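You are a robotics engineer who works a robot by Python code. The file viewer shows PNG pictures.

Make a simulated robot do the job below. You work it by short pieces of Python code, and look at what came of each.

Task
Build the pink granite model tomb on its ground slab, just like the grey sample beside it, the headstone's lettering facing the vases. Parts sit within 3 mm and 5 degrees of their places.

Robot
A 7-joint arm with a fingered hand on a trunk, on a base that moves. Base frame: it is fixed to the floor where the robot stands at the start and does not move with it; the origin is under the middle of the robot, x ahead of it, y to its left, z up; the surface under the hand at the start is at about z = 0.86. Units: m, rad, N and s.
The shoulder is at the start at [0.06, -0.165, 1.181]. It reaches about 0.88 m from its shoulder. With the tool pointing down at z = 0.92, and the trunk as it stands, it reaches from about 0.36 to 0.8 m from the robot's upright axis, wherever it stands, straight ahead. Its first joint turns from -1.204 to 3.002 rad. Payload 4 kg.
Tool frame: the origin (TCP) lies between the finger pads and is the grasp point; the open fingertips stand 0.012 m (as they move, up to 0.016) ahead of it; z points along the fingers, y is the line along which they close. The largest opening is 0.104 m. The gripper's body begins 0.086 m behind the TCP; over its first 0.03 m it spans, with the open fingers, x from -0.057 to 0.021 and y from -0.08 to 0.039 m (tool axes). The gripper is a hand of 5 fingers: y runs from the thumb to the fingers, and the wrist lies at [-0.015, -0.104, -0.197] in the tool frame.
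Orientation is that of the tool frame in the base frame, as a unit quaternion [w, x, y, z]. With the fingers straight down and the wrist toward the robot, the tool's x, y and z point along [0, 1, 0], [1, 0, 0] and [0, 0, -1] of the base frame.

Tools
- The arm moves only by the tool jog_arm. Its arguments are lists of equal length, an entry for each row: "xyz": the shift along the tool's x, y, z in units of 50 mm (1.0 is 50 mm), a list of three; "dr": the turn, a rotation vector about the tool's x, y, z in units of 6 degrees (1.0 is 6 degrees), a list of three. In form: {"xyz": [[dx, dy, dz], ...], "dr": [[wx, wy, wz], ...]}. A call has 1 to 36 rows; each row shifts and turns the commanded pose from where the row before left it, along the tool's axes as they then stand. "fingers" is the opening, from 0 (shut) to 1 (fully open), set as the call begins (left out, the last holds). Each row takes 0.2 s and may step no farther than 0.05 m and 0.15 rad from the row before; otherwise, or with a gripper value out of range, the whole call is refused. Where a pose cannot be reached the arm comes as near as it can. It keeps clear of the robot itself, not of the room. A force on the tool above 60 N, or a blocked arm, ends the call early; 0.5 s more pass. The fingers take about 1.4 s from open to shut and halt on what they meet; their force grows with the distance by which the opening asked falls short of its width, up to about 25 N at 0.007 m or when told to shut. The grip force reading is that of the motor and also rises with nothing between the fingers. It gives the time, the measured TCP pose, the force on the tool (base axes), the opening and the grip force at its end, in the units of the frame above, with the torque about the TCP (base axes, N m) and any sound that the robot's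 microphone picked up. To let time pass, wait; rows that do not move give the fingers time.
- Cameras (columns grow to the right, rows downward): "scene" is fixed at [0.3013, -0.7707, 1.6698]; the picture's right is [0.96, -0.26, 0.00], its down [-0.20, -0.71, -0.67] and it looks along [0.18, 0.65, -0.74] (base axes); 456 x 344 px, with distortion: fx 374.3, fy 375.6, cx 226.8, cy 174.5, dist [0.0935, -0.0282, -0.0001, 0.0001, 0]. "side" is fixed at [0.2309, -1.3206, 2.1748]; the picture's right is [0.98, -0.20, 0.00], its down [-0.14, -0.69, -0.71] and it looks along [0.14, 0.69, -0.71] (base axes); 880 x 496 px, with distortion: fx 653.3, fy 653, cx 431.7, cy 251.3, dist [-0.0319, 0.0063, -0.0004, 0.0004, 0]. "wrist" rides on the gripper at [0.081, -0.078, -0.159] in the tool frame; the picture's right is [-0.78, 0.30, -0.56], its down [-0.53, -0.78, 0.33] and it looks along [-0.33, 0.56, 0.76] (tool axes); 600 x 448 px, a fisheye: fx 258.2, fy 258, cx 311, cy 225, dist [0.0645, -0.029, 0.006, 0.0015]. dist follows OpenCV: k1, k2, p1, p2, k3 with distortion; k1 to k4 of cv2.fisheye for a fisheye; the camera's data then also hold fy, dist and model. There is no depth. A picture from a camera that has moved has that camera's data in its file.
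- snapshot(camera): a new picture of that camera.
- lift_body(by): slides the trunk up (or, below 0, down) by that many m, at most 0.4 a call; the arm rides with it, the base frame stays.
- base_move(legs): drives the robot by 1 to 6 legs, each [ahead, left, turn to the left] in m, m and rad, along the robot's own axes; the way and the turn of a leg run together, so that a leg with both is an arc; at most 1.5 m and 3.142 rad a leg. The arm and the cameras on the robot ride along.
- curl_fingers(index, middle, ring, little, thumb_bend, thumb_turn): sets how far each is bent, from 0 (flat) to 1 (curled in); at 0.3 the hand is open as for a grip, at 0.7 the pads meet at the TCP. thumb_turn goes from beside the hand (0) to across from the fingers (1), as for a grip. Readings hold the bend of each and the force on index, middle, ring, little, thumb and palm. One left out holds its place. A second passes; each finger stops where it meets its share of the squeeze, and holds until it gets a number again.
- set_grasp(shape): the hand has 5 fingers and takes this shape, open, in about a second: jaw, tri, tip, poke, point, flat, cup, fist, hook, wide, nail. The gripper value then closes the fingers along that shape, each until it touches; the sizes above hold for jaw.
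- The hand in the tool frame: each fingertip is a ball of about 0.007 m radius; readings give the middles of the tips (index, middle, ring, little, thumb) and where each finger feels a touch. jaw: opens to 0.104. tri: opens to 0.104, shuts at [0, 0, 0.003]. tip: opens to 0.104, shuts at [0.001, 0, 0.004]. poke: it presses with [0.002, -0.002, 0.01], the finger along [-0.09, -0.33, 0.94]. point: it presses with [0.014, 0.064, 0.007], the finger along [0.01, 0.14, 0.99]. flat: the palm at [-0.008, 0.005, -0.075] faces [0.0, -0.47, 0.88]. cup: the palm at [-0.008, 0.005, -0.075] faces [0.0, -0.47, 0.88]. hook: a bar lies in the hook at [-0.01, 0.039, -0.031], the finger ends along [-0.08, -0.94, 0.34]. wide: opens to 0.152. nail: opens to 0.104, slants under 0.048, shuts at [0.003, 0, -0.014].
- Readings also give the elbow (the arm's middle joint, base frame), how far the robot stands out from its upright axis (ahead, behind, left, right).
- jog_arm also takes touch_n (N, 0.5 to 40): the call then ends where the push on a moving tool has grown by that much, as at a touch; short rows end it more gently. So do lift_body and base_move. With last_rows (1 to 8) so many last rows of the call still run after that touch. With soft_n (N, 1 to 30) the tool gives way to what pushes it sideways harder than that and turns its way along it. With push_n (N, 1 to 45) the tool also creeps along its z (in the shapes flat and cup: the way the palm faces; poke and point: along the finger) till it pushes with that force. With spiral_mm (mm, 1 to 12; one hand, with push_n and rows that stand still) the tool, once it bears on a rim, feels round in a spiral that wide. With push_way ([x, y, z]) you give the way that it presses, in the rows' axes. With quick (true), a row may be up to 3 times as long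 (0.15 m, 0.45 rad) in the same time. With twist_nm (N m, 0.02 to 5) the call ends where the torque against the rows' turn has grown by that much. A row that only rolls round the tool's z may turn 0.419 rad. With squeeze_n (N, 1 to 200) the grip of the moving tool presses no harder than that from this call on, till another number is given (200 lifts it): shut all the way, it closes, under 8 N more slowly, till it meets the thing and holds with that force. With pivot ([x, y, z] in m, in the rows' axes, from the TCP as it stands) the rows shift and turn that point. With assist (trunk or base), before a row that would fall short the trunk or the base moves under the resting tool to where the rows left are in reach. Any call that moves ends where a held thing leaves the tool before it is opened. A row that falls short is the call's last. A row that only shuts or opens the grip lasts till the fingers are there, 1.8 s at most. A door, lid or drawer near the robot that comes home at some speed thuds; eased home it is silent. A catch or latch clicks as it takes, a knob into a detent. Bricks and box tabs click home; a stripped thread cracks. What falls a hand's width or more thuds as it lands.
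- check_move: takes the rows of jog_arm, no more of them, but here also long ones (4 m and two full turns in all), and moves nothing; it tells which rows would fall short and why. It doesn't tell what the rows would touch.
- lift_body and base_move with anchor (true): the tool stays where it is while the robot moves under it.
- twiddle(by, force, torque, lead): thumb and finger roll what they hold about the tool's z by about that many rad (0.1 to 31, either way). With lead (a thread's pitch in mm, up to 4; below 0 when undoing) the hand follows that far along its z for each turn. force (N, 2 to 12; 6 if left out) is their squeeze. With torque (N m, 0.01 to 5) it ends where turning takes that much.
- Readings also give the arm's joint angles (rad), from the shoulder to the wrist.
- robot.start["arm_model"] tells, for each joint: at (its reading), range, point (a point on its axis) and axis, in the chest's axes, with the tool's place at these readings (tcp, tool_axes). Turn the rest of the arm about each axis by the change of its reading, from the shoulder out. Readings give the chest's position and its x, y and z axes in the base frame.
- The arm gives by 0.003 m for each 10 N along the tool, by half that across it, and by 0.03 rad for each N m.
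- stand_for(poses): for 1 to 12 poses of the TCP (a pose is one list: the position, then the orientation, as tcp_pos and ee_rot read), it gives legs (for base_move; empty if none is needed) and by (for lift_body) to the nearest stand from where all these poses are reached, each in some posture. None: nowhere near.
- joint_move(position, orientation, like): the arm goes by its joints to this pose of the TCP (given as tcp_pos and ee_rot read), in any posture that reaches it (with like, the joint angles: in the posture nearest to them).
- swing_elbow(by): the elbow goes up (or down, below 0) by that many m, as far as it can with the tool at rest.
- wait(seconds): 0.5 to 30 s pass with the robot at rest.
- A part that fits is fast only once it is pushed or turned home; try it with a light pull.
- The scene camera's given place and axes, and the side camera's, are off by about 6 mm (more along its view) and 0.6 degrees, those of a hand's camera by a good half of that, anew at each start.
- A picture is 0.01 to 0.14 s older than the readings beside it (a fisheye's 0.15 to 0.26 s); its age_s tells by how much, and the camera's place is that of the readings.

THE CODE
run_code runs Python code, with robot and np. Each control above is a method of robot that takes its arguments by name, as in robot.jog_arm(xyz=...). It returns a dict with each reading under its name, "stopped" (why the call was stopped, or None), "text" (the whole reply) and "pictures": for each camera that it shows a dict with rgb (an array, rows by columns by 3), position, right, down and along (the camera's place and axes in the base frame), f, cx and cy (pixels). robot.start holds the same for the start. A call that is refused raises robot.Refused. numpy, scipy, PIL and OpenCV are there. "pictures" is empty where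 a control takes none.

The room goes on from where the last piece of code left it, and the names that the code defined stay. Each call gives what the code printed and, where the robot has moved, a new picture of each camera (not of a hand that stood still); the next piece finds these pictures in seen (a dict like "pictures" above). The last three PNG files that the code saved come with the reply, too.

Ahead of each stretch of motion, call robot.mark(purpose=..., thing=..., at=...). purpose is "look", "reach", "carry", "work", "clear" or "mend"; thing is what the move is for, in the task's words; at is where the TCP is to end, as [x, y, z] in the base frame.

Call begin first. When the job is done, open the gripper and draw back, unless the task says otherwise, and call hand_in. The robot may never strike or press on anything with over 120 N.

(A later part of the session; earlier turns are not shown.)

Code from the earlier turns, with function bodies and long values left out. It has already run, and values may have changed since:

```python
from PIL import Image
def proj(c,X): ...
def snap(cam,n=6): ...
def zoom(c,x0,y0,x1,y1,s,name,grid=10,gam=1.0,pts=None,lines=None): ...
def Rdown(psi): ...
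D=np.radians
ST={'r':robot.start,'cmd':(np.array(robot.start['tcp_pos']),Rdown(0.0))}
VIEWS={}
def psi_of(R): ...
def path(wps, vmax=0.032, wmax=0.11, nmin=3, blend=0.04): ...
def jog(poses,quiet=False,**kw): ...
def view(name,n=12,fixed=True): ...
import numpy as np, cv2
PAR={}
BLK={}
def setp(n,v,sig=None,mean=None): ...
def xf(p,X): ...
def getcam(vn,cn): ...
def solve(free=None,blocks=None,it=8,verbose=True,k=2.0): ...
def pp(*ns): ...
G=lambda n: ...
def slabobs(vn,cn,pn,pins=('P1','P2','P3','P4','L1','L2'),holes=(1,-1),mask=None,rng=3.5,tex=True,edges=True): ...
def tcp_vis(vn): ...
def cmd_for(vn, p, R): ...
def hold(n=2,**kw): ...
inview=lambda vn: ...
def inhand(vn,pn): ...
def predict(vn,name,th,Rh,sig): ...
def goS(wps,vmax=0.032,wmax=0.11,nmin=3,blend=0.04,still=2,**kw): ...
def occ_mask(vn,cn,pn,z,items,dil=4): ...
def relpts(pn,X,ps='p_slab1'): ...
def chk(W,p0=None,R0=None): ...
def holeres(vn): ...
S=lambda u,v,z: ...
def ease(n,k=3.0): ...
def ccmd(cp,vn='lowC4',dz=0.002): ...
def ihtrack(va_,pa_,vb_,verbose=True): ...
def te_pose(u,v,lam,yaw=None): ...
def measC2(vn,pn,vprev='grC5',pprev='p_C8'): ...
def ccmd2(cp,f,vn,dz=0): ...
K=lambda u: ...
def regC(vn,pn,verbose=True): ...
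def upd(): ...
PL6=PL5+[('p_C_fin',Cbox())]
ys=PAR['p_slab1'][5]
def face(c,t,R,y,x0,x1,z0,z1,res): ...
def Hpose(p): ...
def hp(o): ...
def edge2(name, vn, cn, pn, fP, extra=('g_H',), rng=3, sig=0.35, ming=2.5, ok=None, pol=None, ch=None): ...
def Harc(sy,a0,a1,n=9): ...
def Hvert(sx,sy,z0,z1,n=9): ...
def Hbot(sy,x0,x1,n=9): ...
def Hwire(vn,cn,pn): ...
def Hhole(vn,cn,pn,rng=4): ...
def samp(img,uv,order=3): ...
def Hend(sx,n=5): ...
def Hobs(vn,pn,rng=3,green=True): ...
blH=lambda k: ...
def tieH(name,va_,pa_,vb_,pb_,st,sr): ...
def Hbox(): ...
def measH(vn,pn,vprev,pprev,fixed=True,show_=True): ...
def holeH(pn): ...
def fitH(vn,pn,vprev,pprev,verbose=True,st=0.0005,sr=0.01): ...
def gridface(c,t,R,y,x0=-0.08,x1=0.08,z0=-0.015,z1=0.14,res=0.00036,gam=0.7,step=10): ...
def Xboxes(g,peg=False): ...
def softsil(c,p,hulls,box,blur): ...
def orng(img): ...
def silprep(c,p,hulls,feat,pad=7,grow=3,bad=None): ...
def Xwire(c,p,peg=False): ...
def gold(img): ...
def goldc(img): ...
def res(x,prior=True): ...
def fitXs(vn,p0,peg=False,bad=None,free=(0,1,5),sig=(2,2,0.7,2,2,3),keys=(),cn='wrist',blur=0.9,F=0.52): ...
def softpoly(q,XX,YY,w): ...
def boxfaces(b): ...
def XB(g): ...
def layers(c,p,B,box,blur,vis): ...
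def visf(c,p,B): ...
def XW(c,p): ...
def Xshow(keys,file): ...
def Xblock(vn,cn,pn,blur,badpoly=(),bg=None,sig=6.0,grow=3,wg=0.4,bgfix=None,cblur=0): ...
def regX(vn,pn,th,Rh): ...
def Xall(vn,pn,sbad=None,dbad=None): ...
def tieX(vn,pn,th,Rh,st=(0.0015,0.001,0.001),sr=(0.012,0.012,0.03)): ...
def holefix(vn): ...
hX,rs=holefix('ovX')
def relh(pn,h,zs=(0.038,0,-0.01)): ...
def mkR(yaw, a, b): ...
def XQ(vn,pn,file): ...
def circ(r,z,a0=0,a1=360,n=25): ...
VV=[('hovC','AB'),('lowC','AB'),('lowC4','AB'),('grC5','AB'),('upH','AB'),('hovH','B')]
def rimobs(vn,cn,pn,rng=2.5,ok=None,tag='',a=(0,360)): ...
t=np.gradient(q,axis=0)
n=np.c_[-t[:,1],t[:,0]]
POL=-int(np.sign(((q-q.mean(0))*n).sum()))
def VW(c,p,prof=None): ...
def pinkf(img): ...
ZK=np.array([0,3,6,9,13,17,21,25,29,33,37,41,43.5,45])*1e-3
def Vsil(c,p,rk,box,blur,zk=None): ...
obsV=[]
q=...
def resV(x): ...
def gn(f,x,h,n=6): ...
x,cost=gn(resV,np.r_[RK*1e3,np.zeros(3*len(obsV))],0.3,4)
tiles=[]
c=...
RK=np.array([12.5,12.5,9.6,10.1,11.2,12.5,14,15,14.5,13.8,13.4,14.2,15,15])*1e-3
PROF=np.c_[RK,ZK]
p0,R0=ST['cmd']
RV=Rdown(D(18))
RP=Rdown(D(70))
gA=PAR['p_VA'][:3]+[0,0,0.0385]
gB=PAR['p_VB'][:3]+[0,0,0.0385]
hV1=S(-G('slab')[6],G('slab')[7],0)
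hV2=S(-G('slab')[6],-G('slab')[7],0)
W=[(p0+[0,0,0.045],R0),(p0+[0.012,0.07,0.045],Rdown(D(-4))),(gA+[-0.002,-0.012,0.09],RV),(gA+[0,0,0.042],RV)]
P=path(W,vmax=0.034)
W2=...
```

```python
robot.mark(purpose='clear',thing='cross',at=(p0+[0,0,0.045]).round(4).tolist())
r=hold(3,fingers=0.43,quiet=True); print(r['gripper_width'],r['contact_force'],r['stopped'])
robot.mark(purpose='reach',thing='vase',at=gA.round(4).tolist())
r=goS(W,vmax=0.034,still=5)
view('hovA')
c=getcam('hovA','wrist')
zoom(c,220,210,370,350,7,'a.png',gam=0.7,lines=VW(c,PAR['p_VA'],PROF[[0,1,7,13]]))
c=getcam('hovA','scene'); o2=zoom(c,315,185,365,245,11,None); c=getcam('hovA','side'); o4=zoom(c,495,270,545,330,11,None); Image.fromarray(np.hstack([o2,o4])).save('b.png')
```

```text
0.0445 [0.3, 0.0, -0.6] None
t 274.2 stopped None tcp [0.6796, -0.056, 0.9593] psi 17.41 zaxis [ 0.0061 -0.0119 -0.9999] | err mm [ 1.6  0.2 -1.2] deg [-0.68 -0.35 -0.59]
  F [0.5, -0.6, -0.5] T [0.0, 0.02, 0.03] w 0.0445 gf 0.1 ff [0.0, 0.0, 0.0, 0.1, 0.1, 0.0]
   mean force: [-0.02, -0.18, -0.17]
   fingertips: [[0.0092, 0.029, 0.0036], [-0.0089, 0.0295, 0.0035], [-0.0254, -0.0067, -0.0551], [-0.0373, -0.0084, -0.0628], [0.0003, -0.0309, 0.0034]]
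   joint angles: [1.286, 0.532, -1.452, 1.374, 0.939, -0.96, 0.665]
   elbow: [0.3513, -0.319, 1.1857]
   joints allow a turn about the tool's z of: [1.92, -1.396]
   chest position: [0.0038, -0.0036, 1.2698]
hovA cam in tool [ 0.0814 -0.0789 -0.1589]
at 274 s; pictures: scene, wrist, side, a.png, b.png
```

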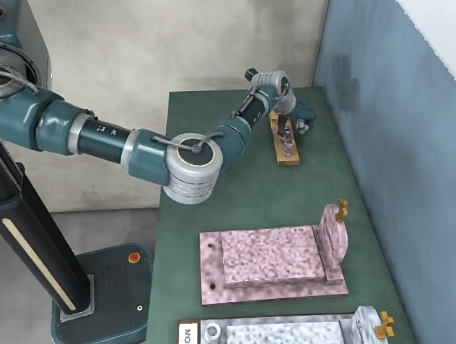

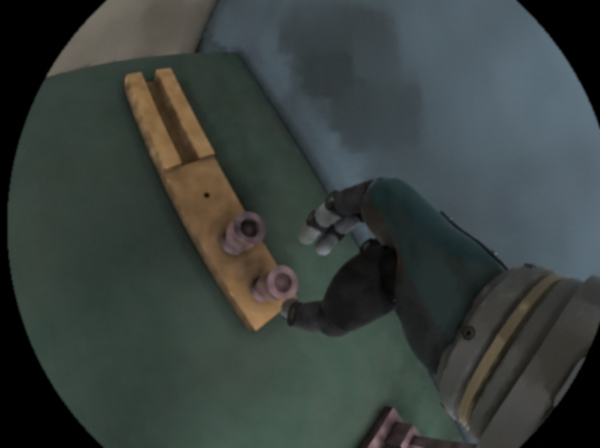

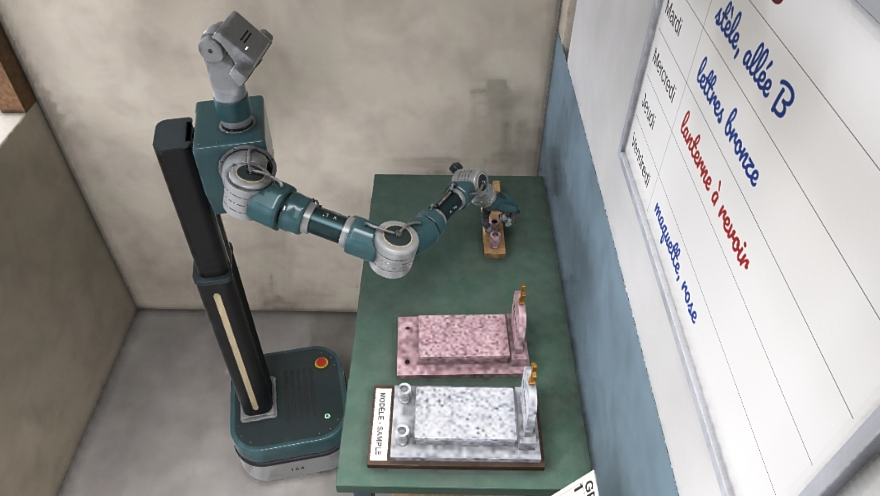

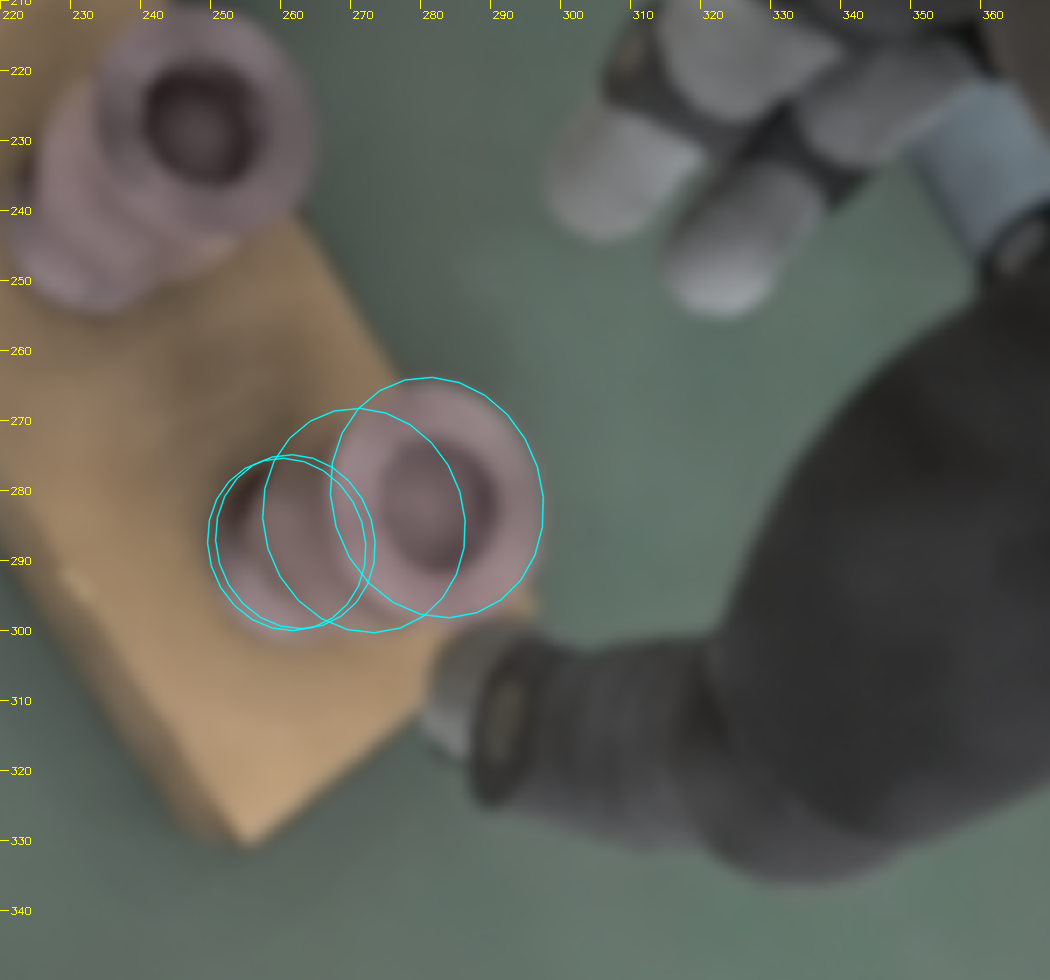

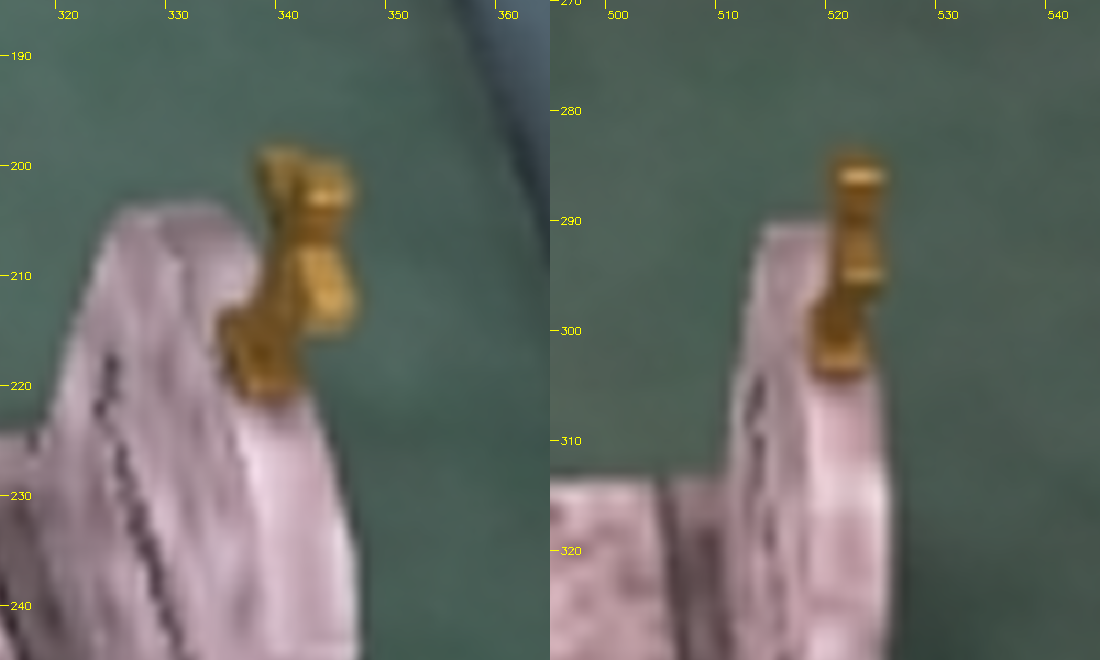

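```python
VIEWS['hovA']['scene']=snap('scene',16); VIEWS['hovA']['side']=snap('side',16)
setp('p_X_fin',np.r_[hX,0,0,ys+np.pi/2],[.002,.002,.002,.03,.03,.2])
def nearpink(cn,pn,vn):
    c=getcam(vn,cn); q=proj(c,xf(PAR[pn],np.array([[0,0,0.0]])))[0]
    return [np.array([(-14,-9),(-3.5,-9),(-1,-5.5),(8,-1.5),(8,10),(-14,10)])+q] if cn=='scene' else [np.array([(-14,-13),(-2,-13),(-2,-4.5),(8,-3),(8,10),(-14,10)])+q]
for it in range(3):
    for cn in('scene','side'): Xblock('hovA',cn,'p_X_fin',0.75,bg=VIEWS['hovX'][cn]['rgb'],grow=2,badpoly=nearpink(cn,'p_X_fin','hovA'))
    solve(free=['p_X_fin'],blocks=lambda k:k.startswith('edge_X_hovA'),verbose=False)
pp('p_X_fin'); print(relh('p_X_fin',hX),'yaw',np.degrees(PAR['p_X_fin'][5]-ys)-90)
Xshow([('hovA','scene'),('hovA','side')],'b.png')
c=getcam('hovA','wrist')
for it in range(3):
    for k in 'AB': rimobs('hovA','wrist','p_V'+k,rng=2.5,ok=lambda q:q[1]<296)
    solve(free=['d_hovA'],blocks=inview('hovA'),verbose=False)
pp('d_hovA')
for k in BLK:
    if k.startswith(('edge_Vo','edge_Vi')) and 'hovA' in k: r_=BLK[k][1]()*0.3; print(k,len(r_),r_.mean().round(2),r_.std().round(2))
pa,Ra=tcp_vis('hovA'); print(pa,psi_of(Ra),((PAR['p_VA'][:3]+[0,0,0.035]-pa)@Ra*1000).round(2))
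c=getcam('hovA','wrist'); zoom(c,210,200,330,320,8,'a.png',gam=0.7,lines=VW(c,PAR['p_VA'],PROF[[0,1,7,13]])+VW(c,PAR['p_VB'],PROF[[0,1,7,13]]))
print([k for k in PAR if k.startswith('p_') and 'H' not in k and 'X' not in k][:80])
```

```text
p_X_fin mm [ 637.89 -393.26 1032.24] deg [-0.102 -2.471 81.106] +- [0.32 0.36 0.43] [0.365 0.433 0.403]
[[0.85, 0.8, 38.27], [0.86, 2.43, 0.3], [0.87, 2.86, -9.69]] yaw 1.682396505429736
('hovA', 'scene') rms 7.53
('hovA', 'side') rms 9.01
d_hovA mm [-0.01 -1.08  0.78] deg [0.01  0.    0.004] +- [0.4  0.4  0.34] [0.1   0.101 0.073]
edge_VoVA_hovA_wrist 19 0.18 0.24
edge_ViVA_hovA_wrist 25 -0.66 0.18
edge_VoVB_hovA_wrist 19 -0.18 0.57
edge_ViVB_hovA_wrist 25 -0.28 0.38
[ 0.67982695 -0.05456625  0.95876533] 17.619003269114224 [-0.49 -2.27 43.82]
['p_slab0', 'p_slab1', 'p_K1', 'p_K2', 'p_Q', 'p_S1', 'p_S2', 'p_C', 'p_K2_grK2', 'p_K2_upK2', 'p_K2_upK2b', 'p_K2_ovK2', 'p_K2_ovK2b', 'p_K2_ovK2c', 'p_K2_ovK2d', 'p_K2_ovK2e', 'p_K2_ovK2f', 'p_K2_ovK2g', 'p_K2_ovK2h', 'p_K2_pr', 'p_K2_fin', 'p_K2_grK1', 'p_K2_ovK1', 'p_K1_fin', 'p_S_grS1', 'p_S_upS1', 'p_S_ovS1', 'p_S_ovS1b', 'p_S_ovS1c', 'p_S_ovS1d', 'p_S_ovS1e', 'p_S_dnS1', 'p_S_dnS1b', 'p_S_dnS1c', 'p_S_dnS1d', 'p_S_dnS1e', 'p_S1_fin', 'p_S_grS2', 'p_S_upS2', 'p_S_ovS2', 'p_S_ovS2b', 'p_S_dnS2', 'p_S2_fin', 'p_Q_gr', 'p_Q_up', 'p_Q_ov', 'p_Q_ovb', 'p_Q_ovc', 'p_Q_dn', 'p_Q_fin', 'p_C2', 'p_C3', 'p_C_up', 'p_C4', 'p_C5', 'p_C_up2', 'p_C6', 'p_C7', 'p_C8', 'p_C_dr', 'p_C_dr2', 'p_C_on', 'p_C_tn', 'p_C_in', 'p_C_in2', 'p_C_in3', 'p_C_fin', 'p_C_m', 'p_VA', 'p_VB']
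at 274 s; pictures: b.png, a.png
```

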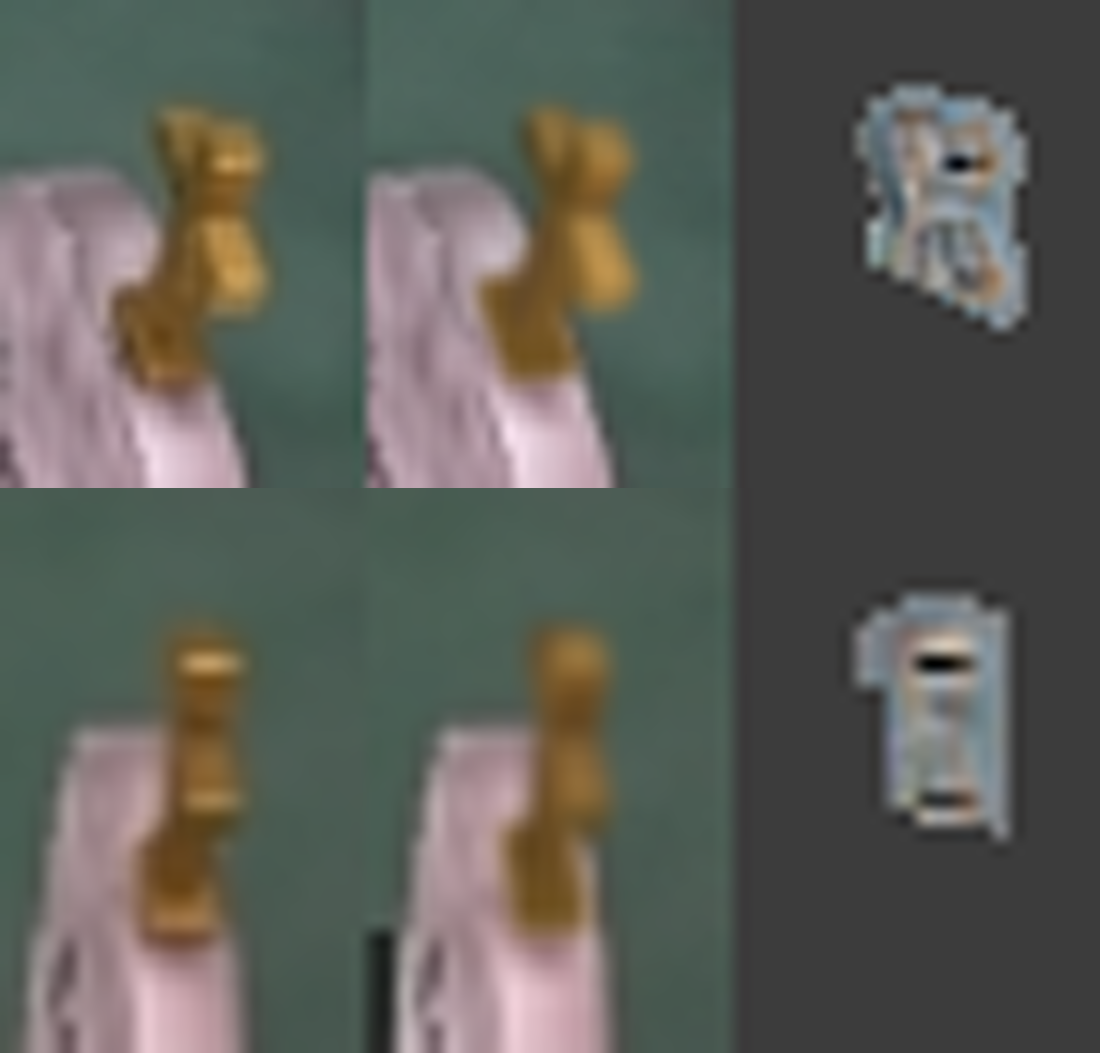

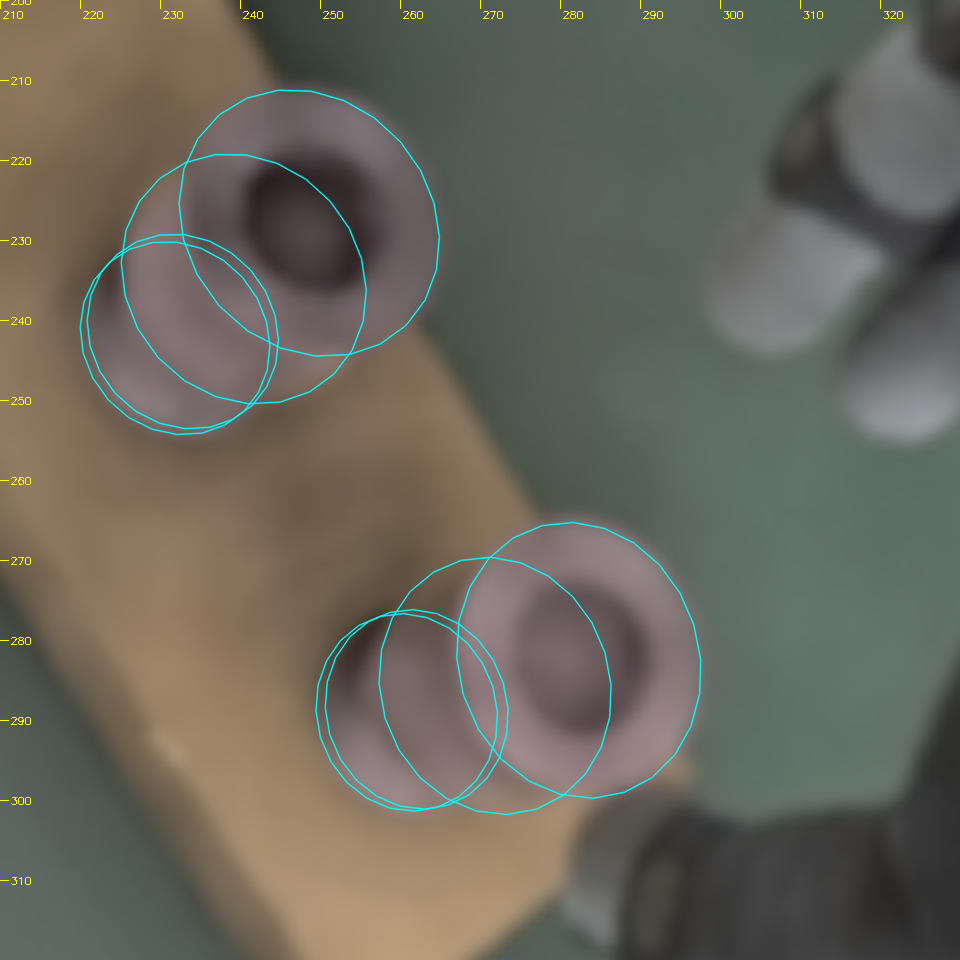

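```python
nA=PAR['p_VA'][:3]+[0,0,0.0355]
tgt=nA-RV@np.array([0.0,0.0012,0.0035])
w=cmd_for('hovA',tgt,RV); print(w[0]-ST['cmd'][0])
p0,R0=ST['cmd']
r=goS([(np.r_[w[0][:2],p0[2]-0.014],w[1]),w],vmax=0.015,still=4,blend=0.01)
view('lowA')
def regV(vn,ws,ok=None):
    getcam(vn,'wrist')
    for it in range(3):
        for k in ws: rimobs(vn,'wrist','p_V'+k,rng=2.5,ok=ok)
        solve(free=['d_'+vn],blocks=inview(vn),verbose=False)
    pp('d_'+vn)
    for k in BLK:
        if k.startswith(('edge_Vo','edge_Vi')) and inview(vn)(k): r_=BLK[k][1]()*0.3; print(k,len(r_),r_.mean().round(2),r_.std().round(2))
regV('lowA','AB',ok=lambda q:q[1]<285 and q[0]<325)
pa,Ra=tcp_vis('lowA'); print(pa,psi_of(Ra),Ra[:,2],((nA-pa)@Ra*1000).round(2))
c=getcam('lowA','wrist'); zoom(c,220,190,360,330,7.5,'a.png',gam=0.7,lines=VW(c,PAR['p_VA'],PROF[[0,1,7,13]])+VW(c,PAR['p_VB'],PROF[[0,1,7,13]]))
```

```text
[-0.00292146 -0.00198647 -0.03981306]
t 276.1 stopped None tcp [0.6768, -0.0574, 0.9185] psi 18.23 zaxis [ 0.  0. -1.] | err mm [ 1.7  0.8 -2.1] deg [-0.6  -0.31 -0.15]
  F [0.7, -0.5, -0.4] T [0.03, 0.03, -0.01] w 0.0445 gf 0.1 ff [0.0, 0.1, 0.0, 0.1, 0.1, 0.0]
   mean force: [-0.01, -0.07, -0.09]
   fingertips: [[0.0092, 0.029, 0.0036], [-0.0089, 0.0295, 0.0035], [-0.0254, -0.0067, -0.0551], [-0.0373, -0.0084, -0.0628], [0.0003, -0.0309, 0.0034]]
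   joint angles: [1.218, 0.522, -1.457, 1.326, 0.916, -0.881, 0.642]
   elbow: [0.3488, -0.3161, 1.1657]
   joints allow a turn about the tool's z of: [1.92, -1.222]
   chest position: [0.0038, -0.0036, 1.2698]
lowA cam in tool [ 0.0814 -0.0784 -0.1593]
d_lowA mm [-0.2  -0.57  1.07] deg [-0.052 -0.089  0.041] +- [0.35 0.35 0.28] [0.103 0.104 0.073]
edge_VoVA_lowA_wrist 7 -0.35 1.0
edge_ViVA_lowA_wrist 25 -0.58 0.53
edge_VoVB_lowA_wrist 17 -0.0 0.63
edge_ViVB_lowA_wrist 23 -0.32 0.73
[ 0.67687204 -0.05603632  0.91762031] 18.27450120229755 [-0.00248999  0.00386272 -0.99998944] [-0.52  1.07  2.16]
at 276 s; pictures: scene, wrist, side, a.png
```

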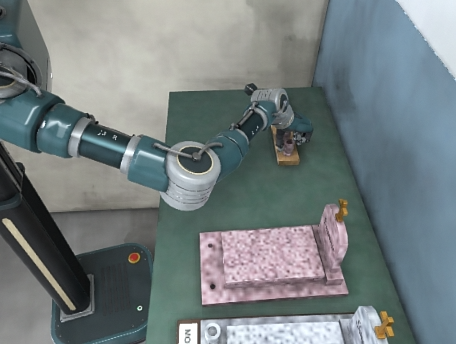

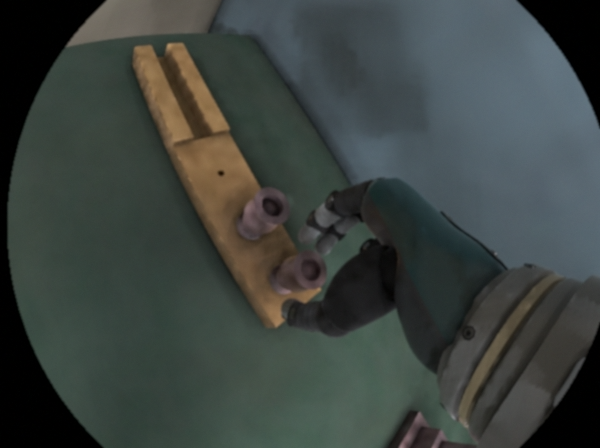

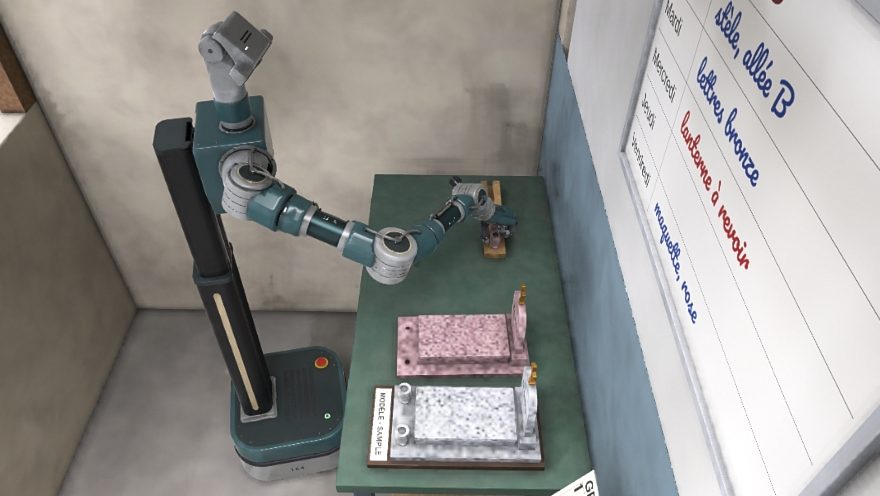

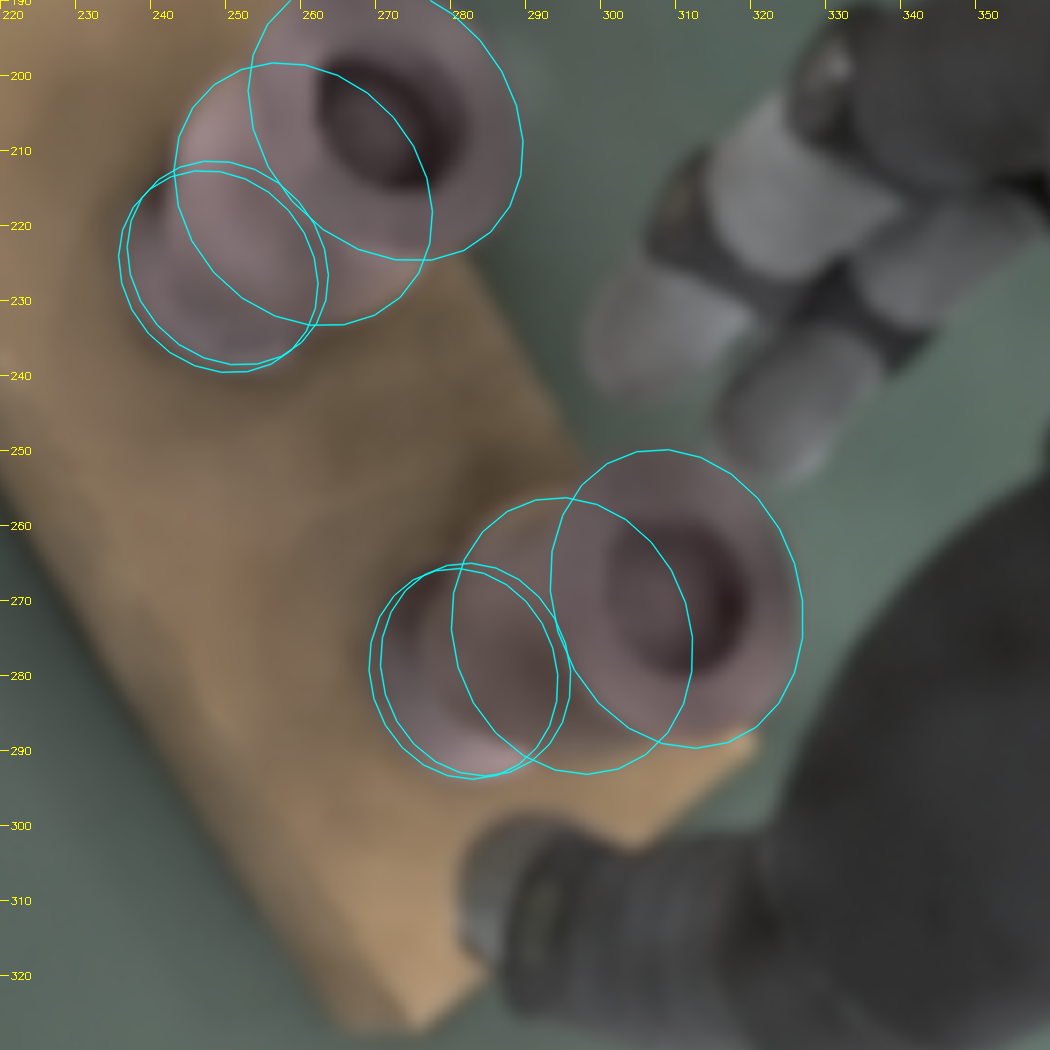

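```python
r=hold(4,fingers=0.0,squeeze_n=14)
view('grA')
c=getcam('grA','wrist'); PAR['d_grA']=PAR['d_lowA'].copy(); c=getcam('grA','wrist')
zoom(c,250,220,350,320,10,'a.png',gam=0.6,lines=VW(c,PAR['p_VA'],PROF[[0,13]]))
zoom(c,250,220,350,320,10,'b.png',gam=0.6)
```

```text
t 278.0 stopped None tcp [0.6769, -0.0575, 0.9184] psi 18.23 zaxis [ 0.  0. -1.] | err mm [ 1.8  0.7 -2.2] deg [-0.6  -0.31 -0.15]
  F [-0.8, 0.2, -1.2] T [0.03, 0.0, -0.01] w 0.0226 gf 13.8 ff [6.0, 5.8, 0.0, 0.0, 12.8, 0.0]
   mean force: [0.12, -0.09, 0.01]
   fingertips: [[0.0098, 0.0183, 0.0035], [-0.0099, 0.0183, 0.0043], [-0.0249, -0.0073, -0.0622], [-0.0358, -0.007, -0.0668], [0.0, -0.0197, 0.0028]]
   touch: [[0.007, 0.0142, 0.0043], [-0.0057, 0.0137, 0.0041], -, -, [-0.0004, -0.0135, 0.0038]]
   joint angles: [1.218, 0.524, -1.457, 1.326, 0.915, -0.881, 0.642]
   elbow: [0.3462, -0.3182, 1.1644]
   joints allow a turn about the tool's z of: [1.92, -1.222]
   chest position: [0.0039, -0.0036, 1.2698]
grA cam in tool [ 0.0814 -0.0785 -0.1593]
at 278 s; pictures: scene, wrist, side, a.png, b.png
```

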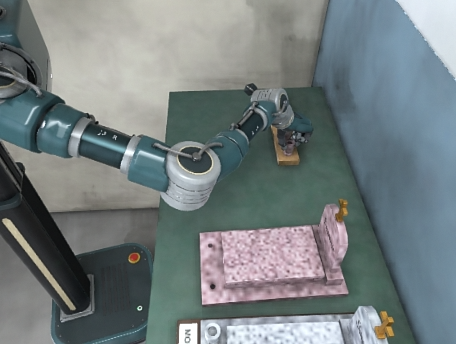

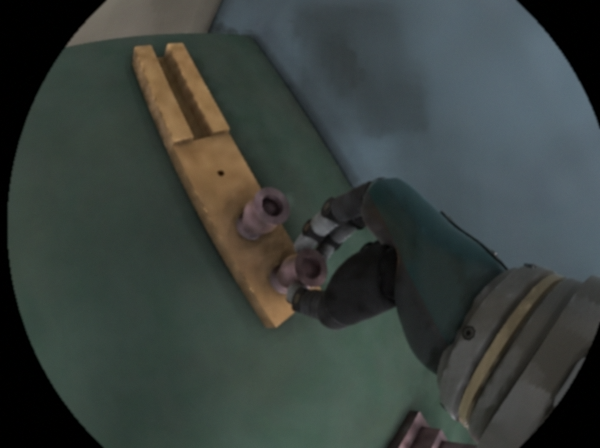

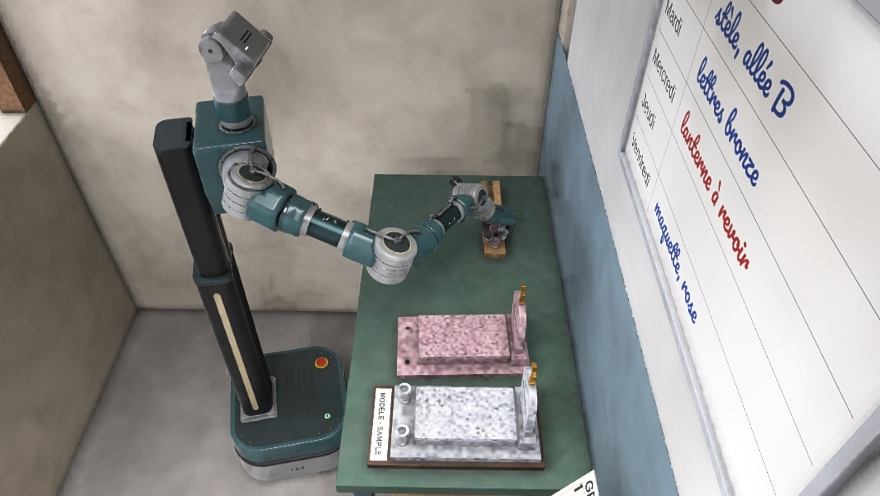

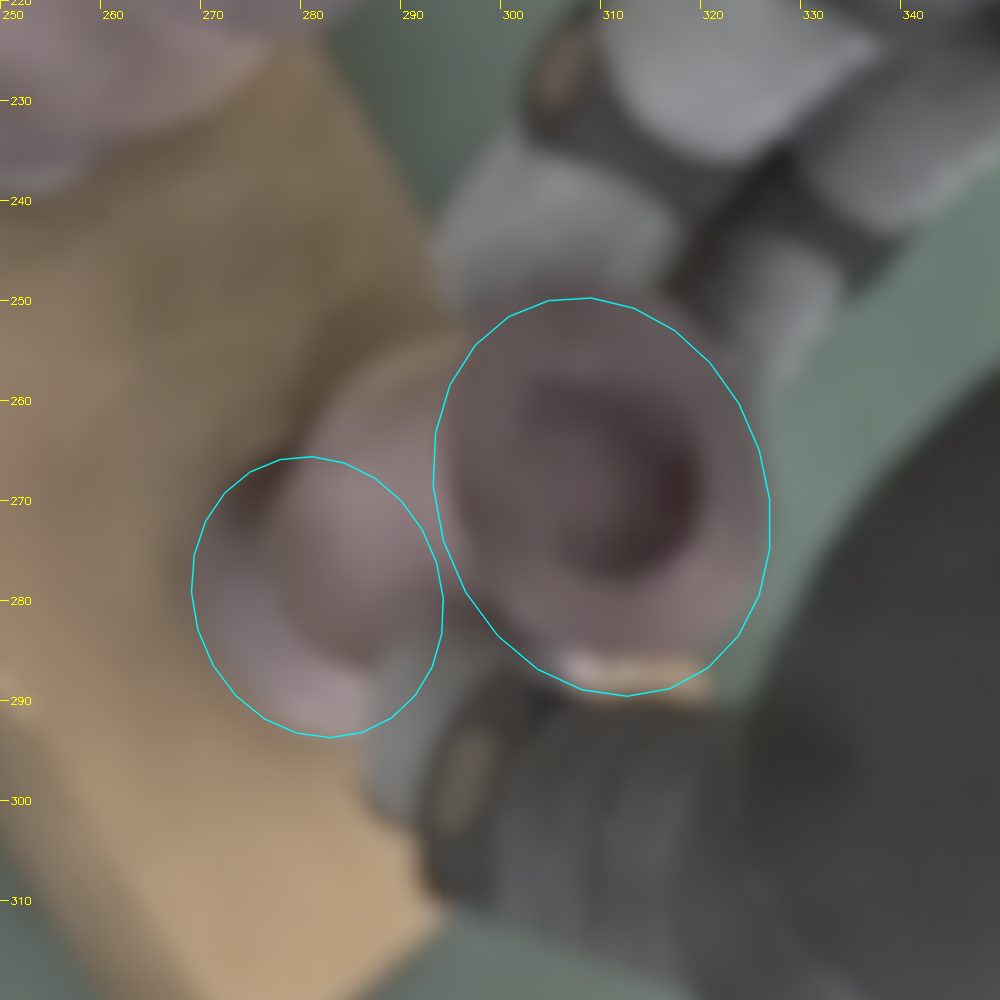

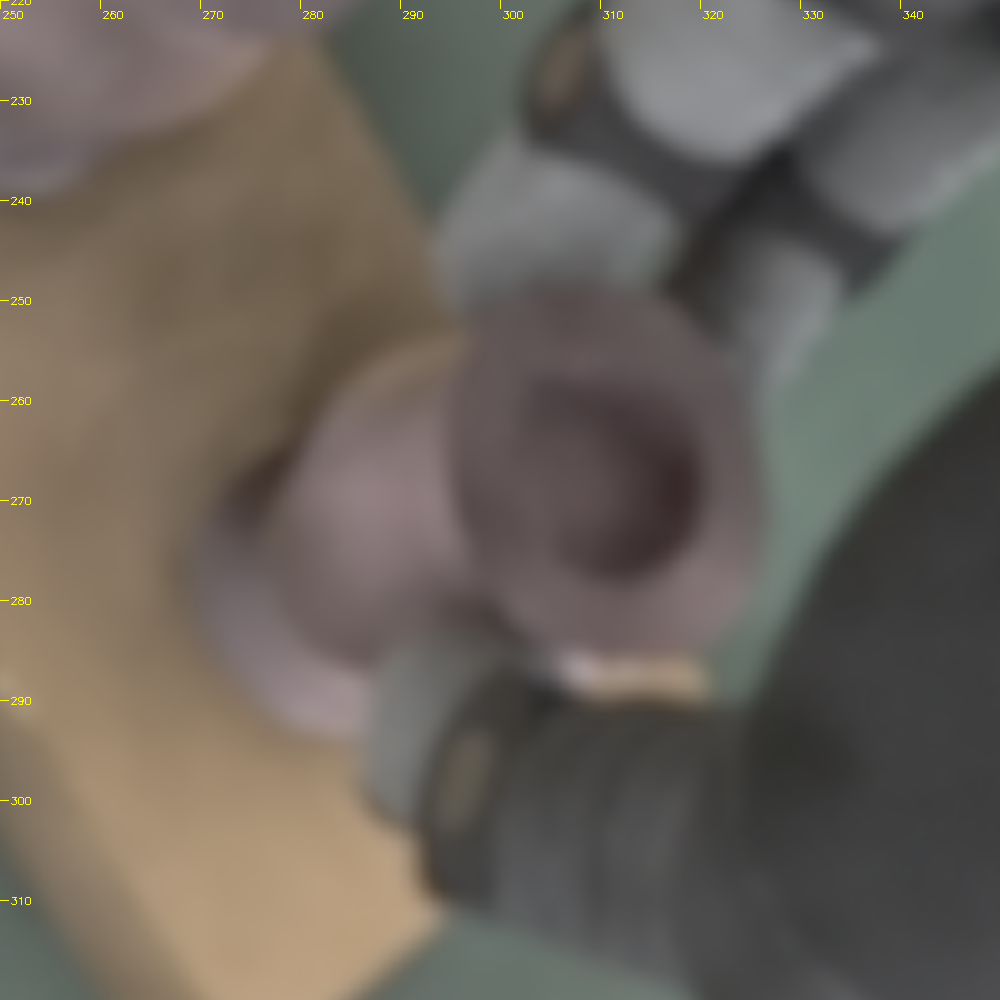

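```python
setp('p_VA_low',PAR['p_VA'].copy(),[.01,.01,.01,.1,.1,.1]); thV,RhV=inhand('lowA','p_VA_low'); print(thV*1000)
p0,R0=ST['cmd']
hov=hV2+[0,0,0.030]-RP@thV
W=[(p0+[0,0,0.075],R0),(np.array([0.53,-0.22,1.005]),Rdown(D(44))),(hov+[0.012,0.015,0.05],RP),(hov,RP)]
robot.mark(purpose='carry',thing='vase',at=(hov-[0,0,0.030]).round(4).tolist())
r=jog([(p0+[0,0,z],R0) for z in(0.003,0.008,0.013,0.018,0.023)],touch_n=7)
if not r['stopped'] and r['grip_force']>10:
    r=goS(W,vmax=0.034,still=5)
    view('ovA')
    predict('ovA','p_VA_ov',thV,RhV,[.01,.01,.01,.1,.1,.1])
    c=getcam('ovA','wrist')
    zoom(c,230,220,350,330,9,'a.png',gam=0.7,lines=VW(c,PAR['p_VA_ov'],PROF[[0,13]]),pts=proj(c,hV2[None]))
    zoom(c,230,220,350,330,9,'b.png',gam=0.7)
```

```text
[-0.67415504  1.11325441 37.66414766]
t 279.4 stopped None tcp [0.6764, -0.057, 0.9404] psi 18.23 zaxis [ 0.  0. -1.] | err mm [ 1.3  1.2 -3.2] deg [-0.6  -0.31 -0.15]
  F [-0.2, 0.5, -1.4] T [0.01, -0.01, -0.02] w 0.0226 gf 13.7 ff [6.0, 5.6, 0.1, 0.0, 12.8, 0.0]
   fingertips: [[0.0098, 0.0183, 0.0035], [-0.0099, 0.0183, 0.0043], [-0.0252, -0.0052, -0.0657], [-0.0372, -0.0048, -0.0713], [0.0, -0.0197, 0.0028]]
   touch: [[0.0065, 0.0136, 0.0031], [-0.0069, 0.0145, 0.0036], -, -, [0.0004, -0.0145, 0.0027]]
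   joint angles: [1.264, 0.539, -1.463, 1.365, 0.946, -0.918, 0.651]
   elbow: [0.3486, -0.3227, 1.1781]
   joints allow a turn about the tool's z of: [1.92, -1.396]
   chest position: [0.0042, -0.0029, 1.2682]
t 284.3 stopped None tcp [0.3636, -0.3978, 0.9424] psi 69.60 zaxis [ 0.0077 -0.0136 -0.9999] | err mm [-0.5  0.8 -2.4] deg [-0.78 -0.44 -0.39]
  F [-0.3, 0.4, -0.1] T [0.04, 0.0, 0.02] w 0.0234 gf 13.6 ff [8.4, 8.2, 0.1, 0.0, 13.9, 0.1]
   mean force: [-0.07, 0.2, -0.76]
   fingertips: [[0.0082, 0.0181, 0.0031], [-0.0077, 0.0178, 0.0034], [-0.0244, -0.004, -0.0647], [-0.0372, -0.0048, -0.0713], [0.0, -0.0197, 0.0028]]
   touch: [[0.0063, 0.0142, 0.003], [-0.0074, 0.0143, 0.0033], -, -, [-0.0013, -0.0137, 0.003]]
   joint angles: [0.997, 1.676, -1.429, 1.773, 2.244, -0.944, -1.478]
   elbow: [0.0477, -0.504, 1.2798]
   joints allow a turn about the tool's z of: [0.698, -2.269]
   chest position: [0.0012, -0.006, 1.268]
ovA cam in tool [ 0.0807 -0.0779 -0.1603]
at 284 s; pictures: scene, wrist, side, a.png, b.png
```

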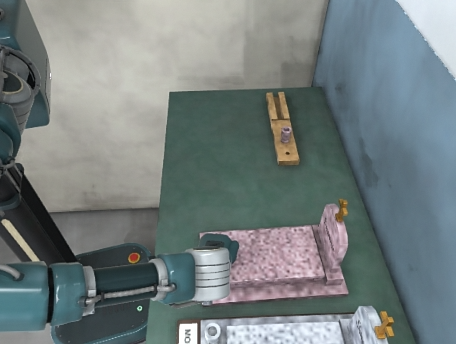

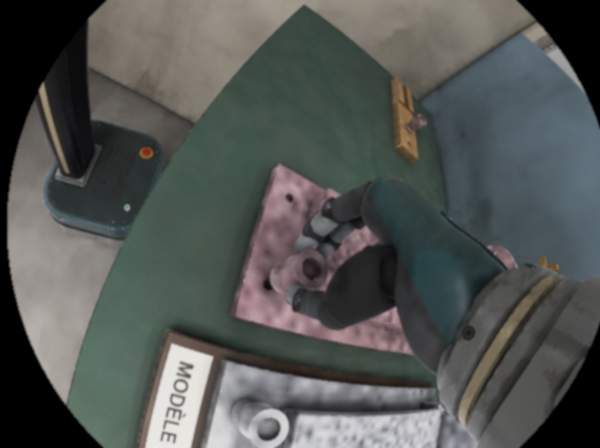

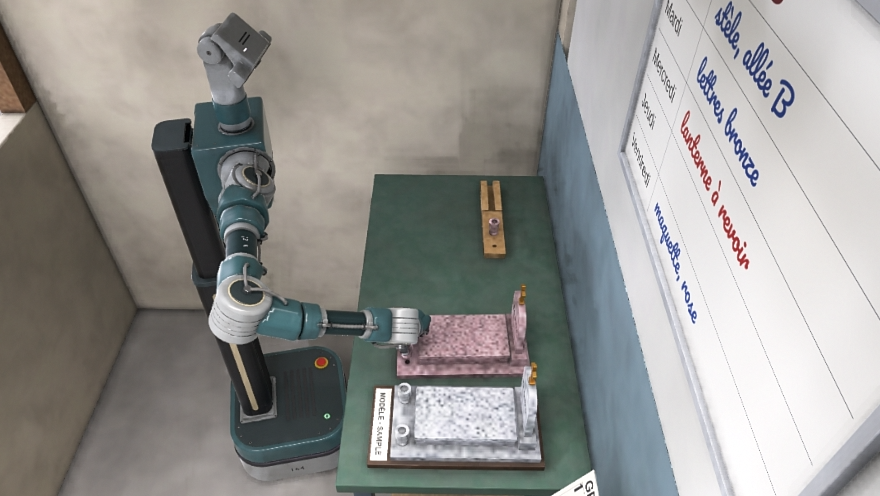

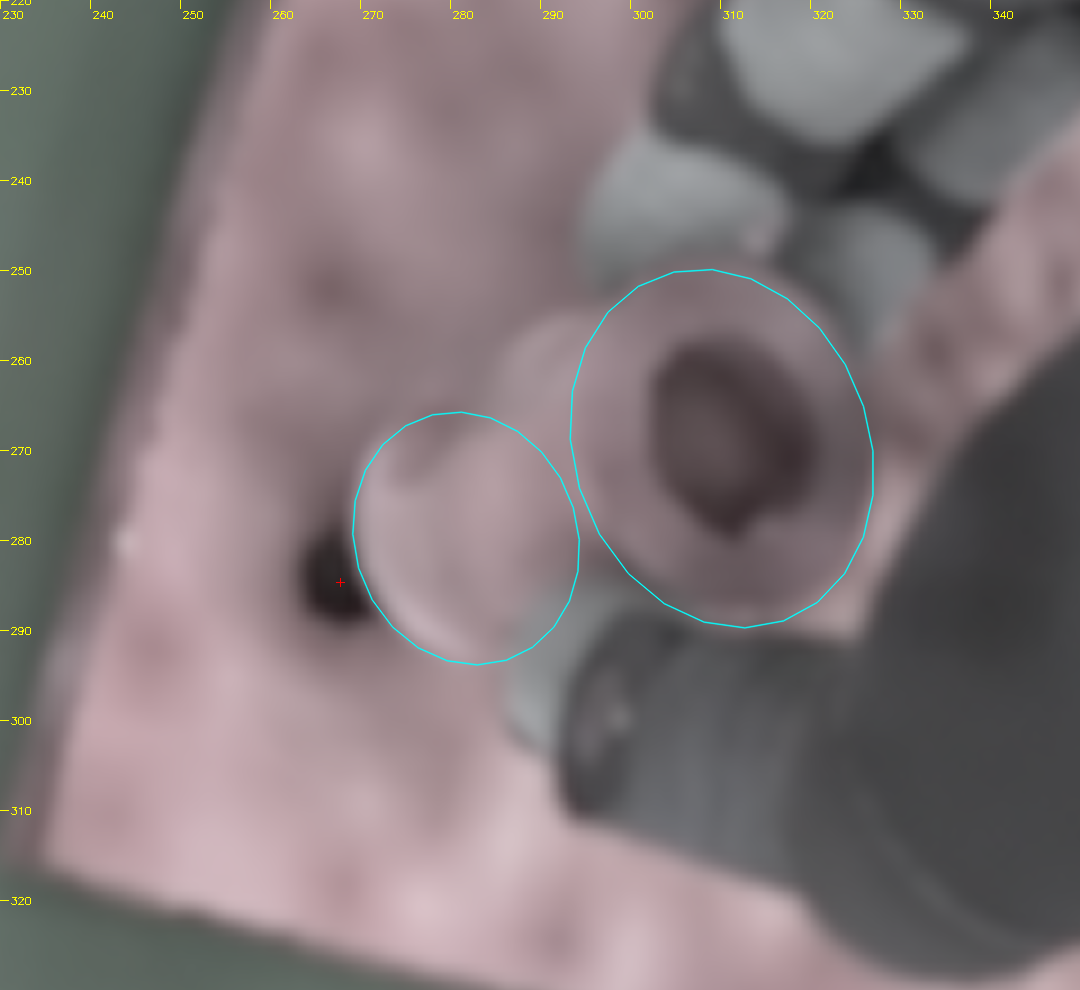

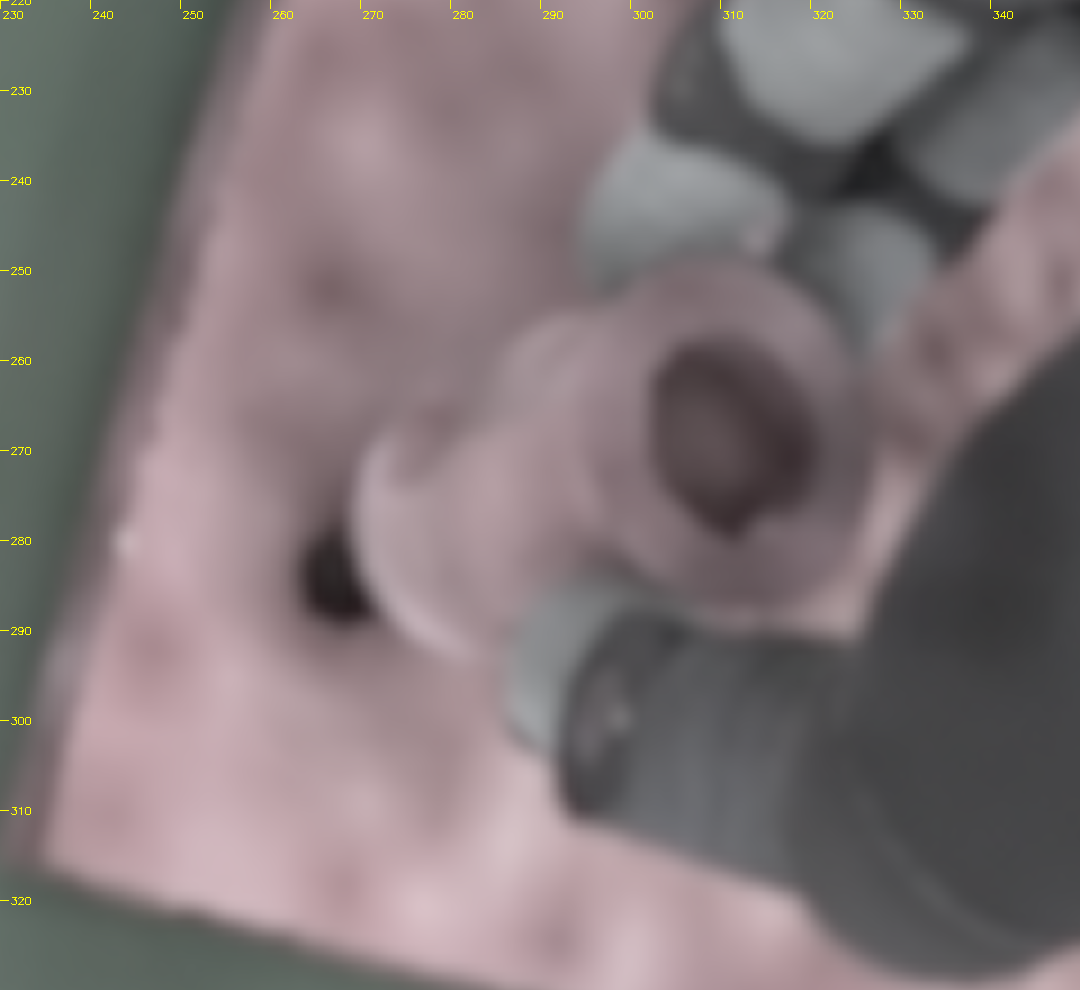

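```python
from matplotlib.path import Path as MPath
```

```text
Traceback (most recent call last):
  File "code170", line 1, in <module>
    from matplotlib.path import Path as MPath
ModuleNotFoundError: No module named 'matplotlib'
at 284 s; pictures: none, as the robot has not moved
```

```python
Vbox=(-0.016,0.016,-0.016,0.016,-0.01,0.045)
def regS(vn,pn,th,Rh,holes=(1,),extra=()):
    for k in [k for k in BLK if inview(vn)(k)]: BLK.pop(k)
    getcam(vn,'wrist')
    for itr in range(3):
        predict(vn,pn,th,Rh,[.01,.01,.01,.1,.1,.1])
        mk=occ_mask(vn,'wrist','p_slab1',0,[(pn,Vbox)]+list(extra)+PL6,5)
        o=slabobs(vn,'wrist','p_slab1',pins=(),mask=mk,holes=holes)
        solve(free=['d_'+vn],blocks=inview(vn),verbose=False)
    predict(vn,pn,th,Rh,[.01,.01,.01,.1,.1,.1]); print(o); pp('d_'+vn)
    for k in BLK:
        if inview(vn)(k): r_=BLK[k][1](); print(k,len(r_),r_.mean().round(2),r_.std().round(2))
regS('ovA','p_VA_ov',thV,RhV)
print('predicted',relh('p_VA_ov',hV2,(0.045,0,-0.01)))
c=getcam('ovA','wrist')
L=VW(c,PAR['p_VA_ov'],PROF[[0,13]])+[proj(c,xf(PAR['p_slab1'],circ(0.00525,0)+[-G('slab')[6],b*G('slab')[7],0])) for b in(1,-1)]+[proj(c,xf(PAR['p_slab1'],np.array([[x,y,0] for x,y in zip(np.r_[np.linspace(0,-1,20),-np.ones(20),np.linspace(-1,0,20)]*G('slab')[0],np.r_[np.ones(20),np.linspace(1,-1,20),-np.ones(20)]*G('slab')[1])])))]
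zoom(c,220,150,420,365,5,'a.png',gam=0.8,lines=L)
c=getcam('ovA','side'); o1=zoom(c,385,335,425,380,14,None,lines=VW(c,PAR['p_VA_ov'],PROF[[0,7,13]])); o2=zoom(c,385,335,425,380,14,None); Image.fromarray(np.hstack([o1,o2])).save('b.png')
```

```text
(19, 7, 0)
d_ovA mm [-0.12  0.08 -1.24] deg [-0.005  0.007  0.018] +- [0.35 0.35 0.21] [0.066 0.069 0.029]
tex_slab_ovA_wrist 38 -0.46 2.88
edge_slaby1z1_ovA_wrist 7 0.5 0.29
hole_V1_ovA_wrist 2 -0.37 0.02
predicted [[-1.24, 0.3, 74.71], [-0.65, -0.13, 29.72], [-0.52, -0.23, 19.72]]
at 284 s; pictures: a.png, b.png
```

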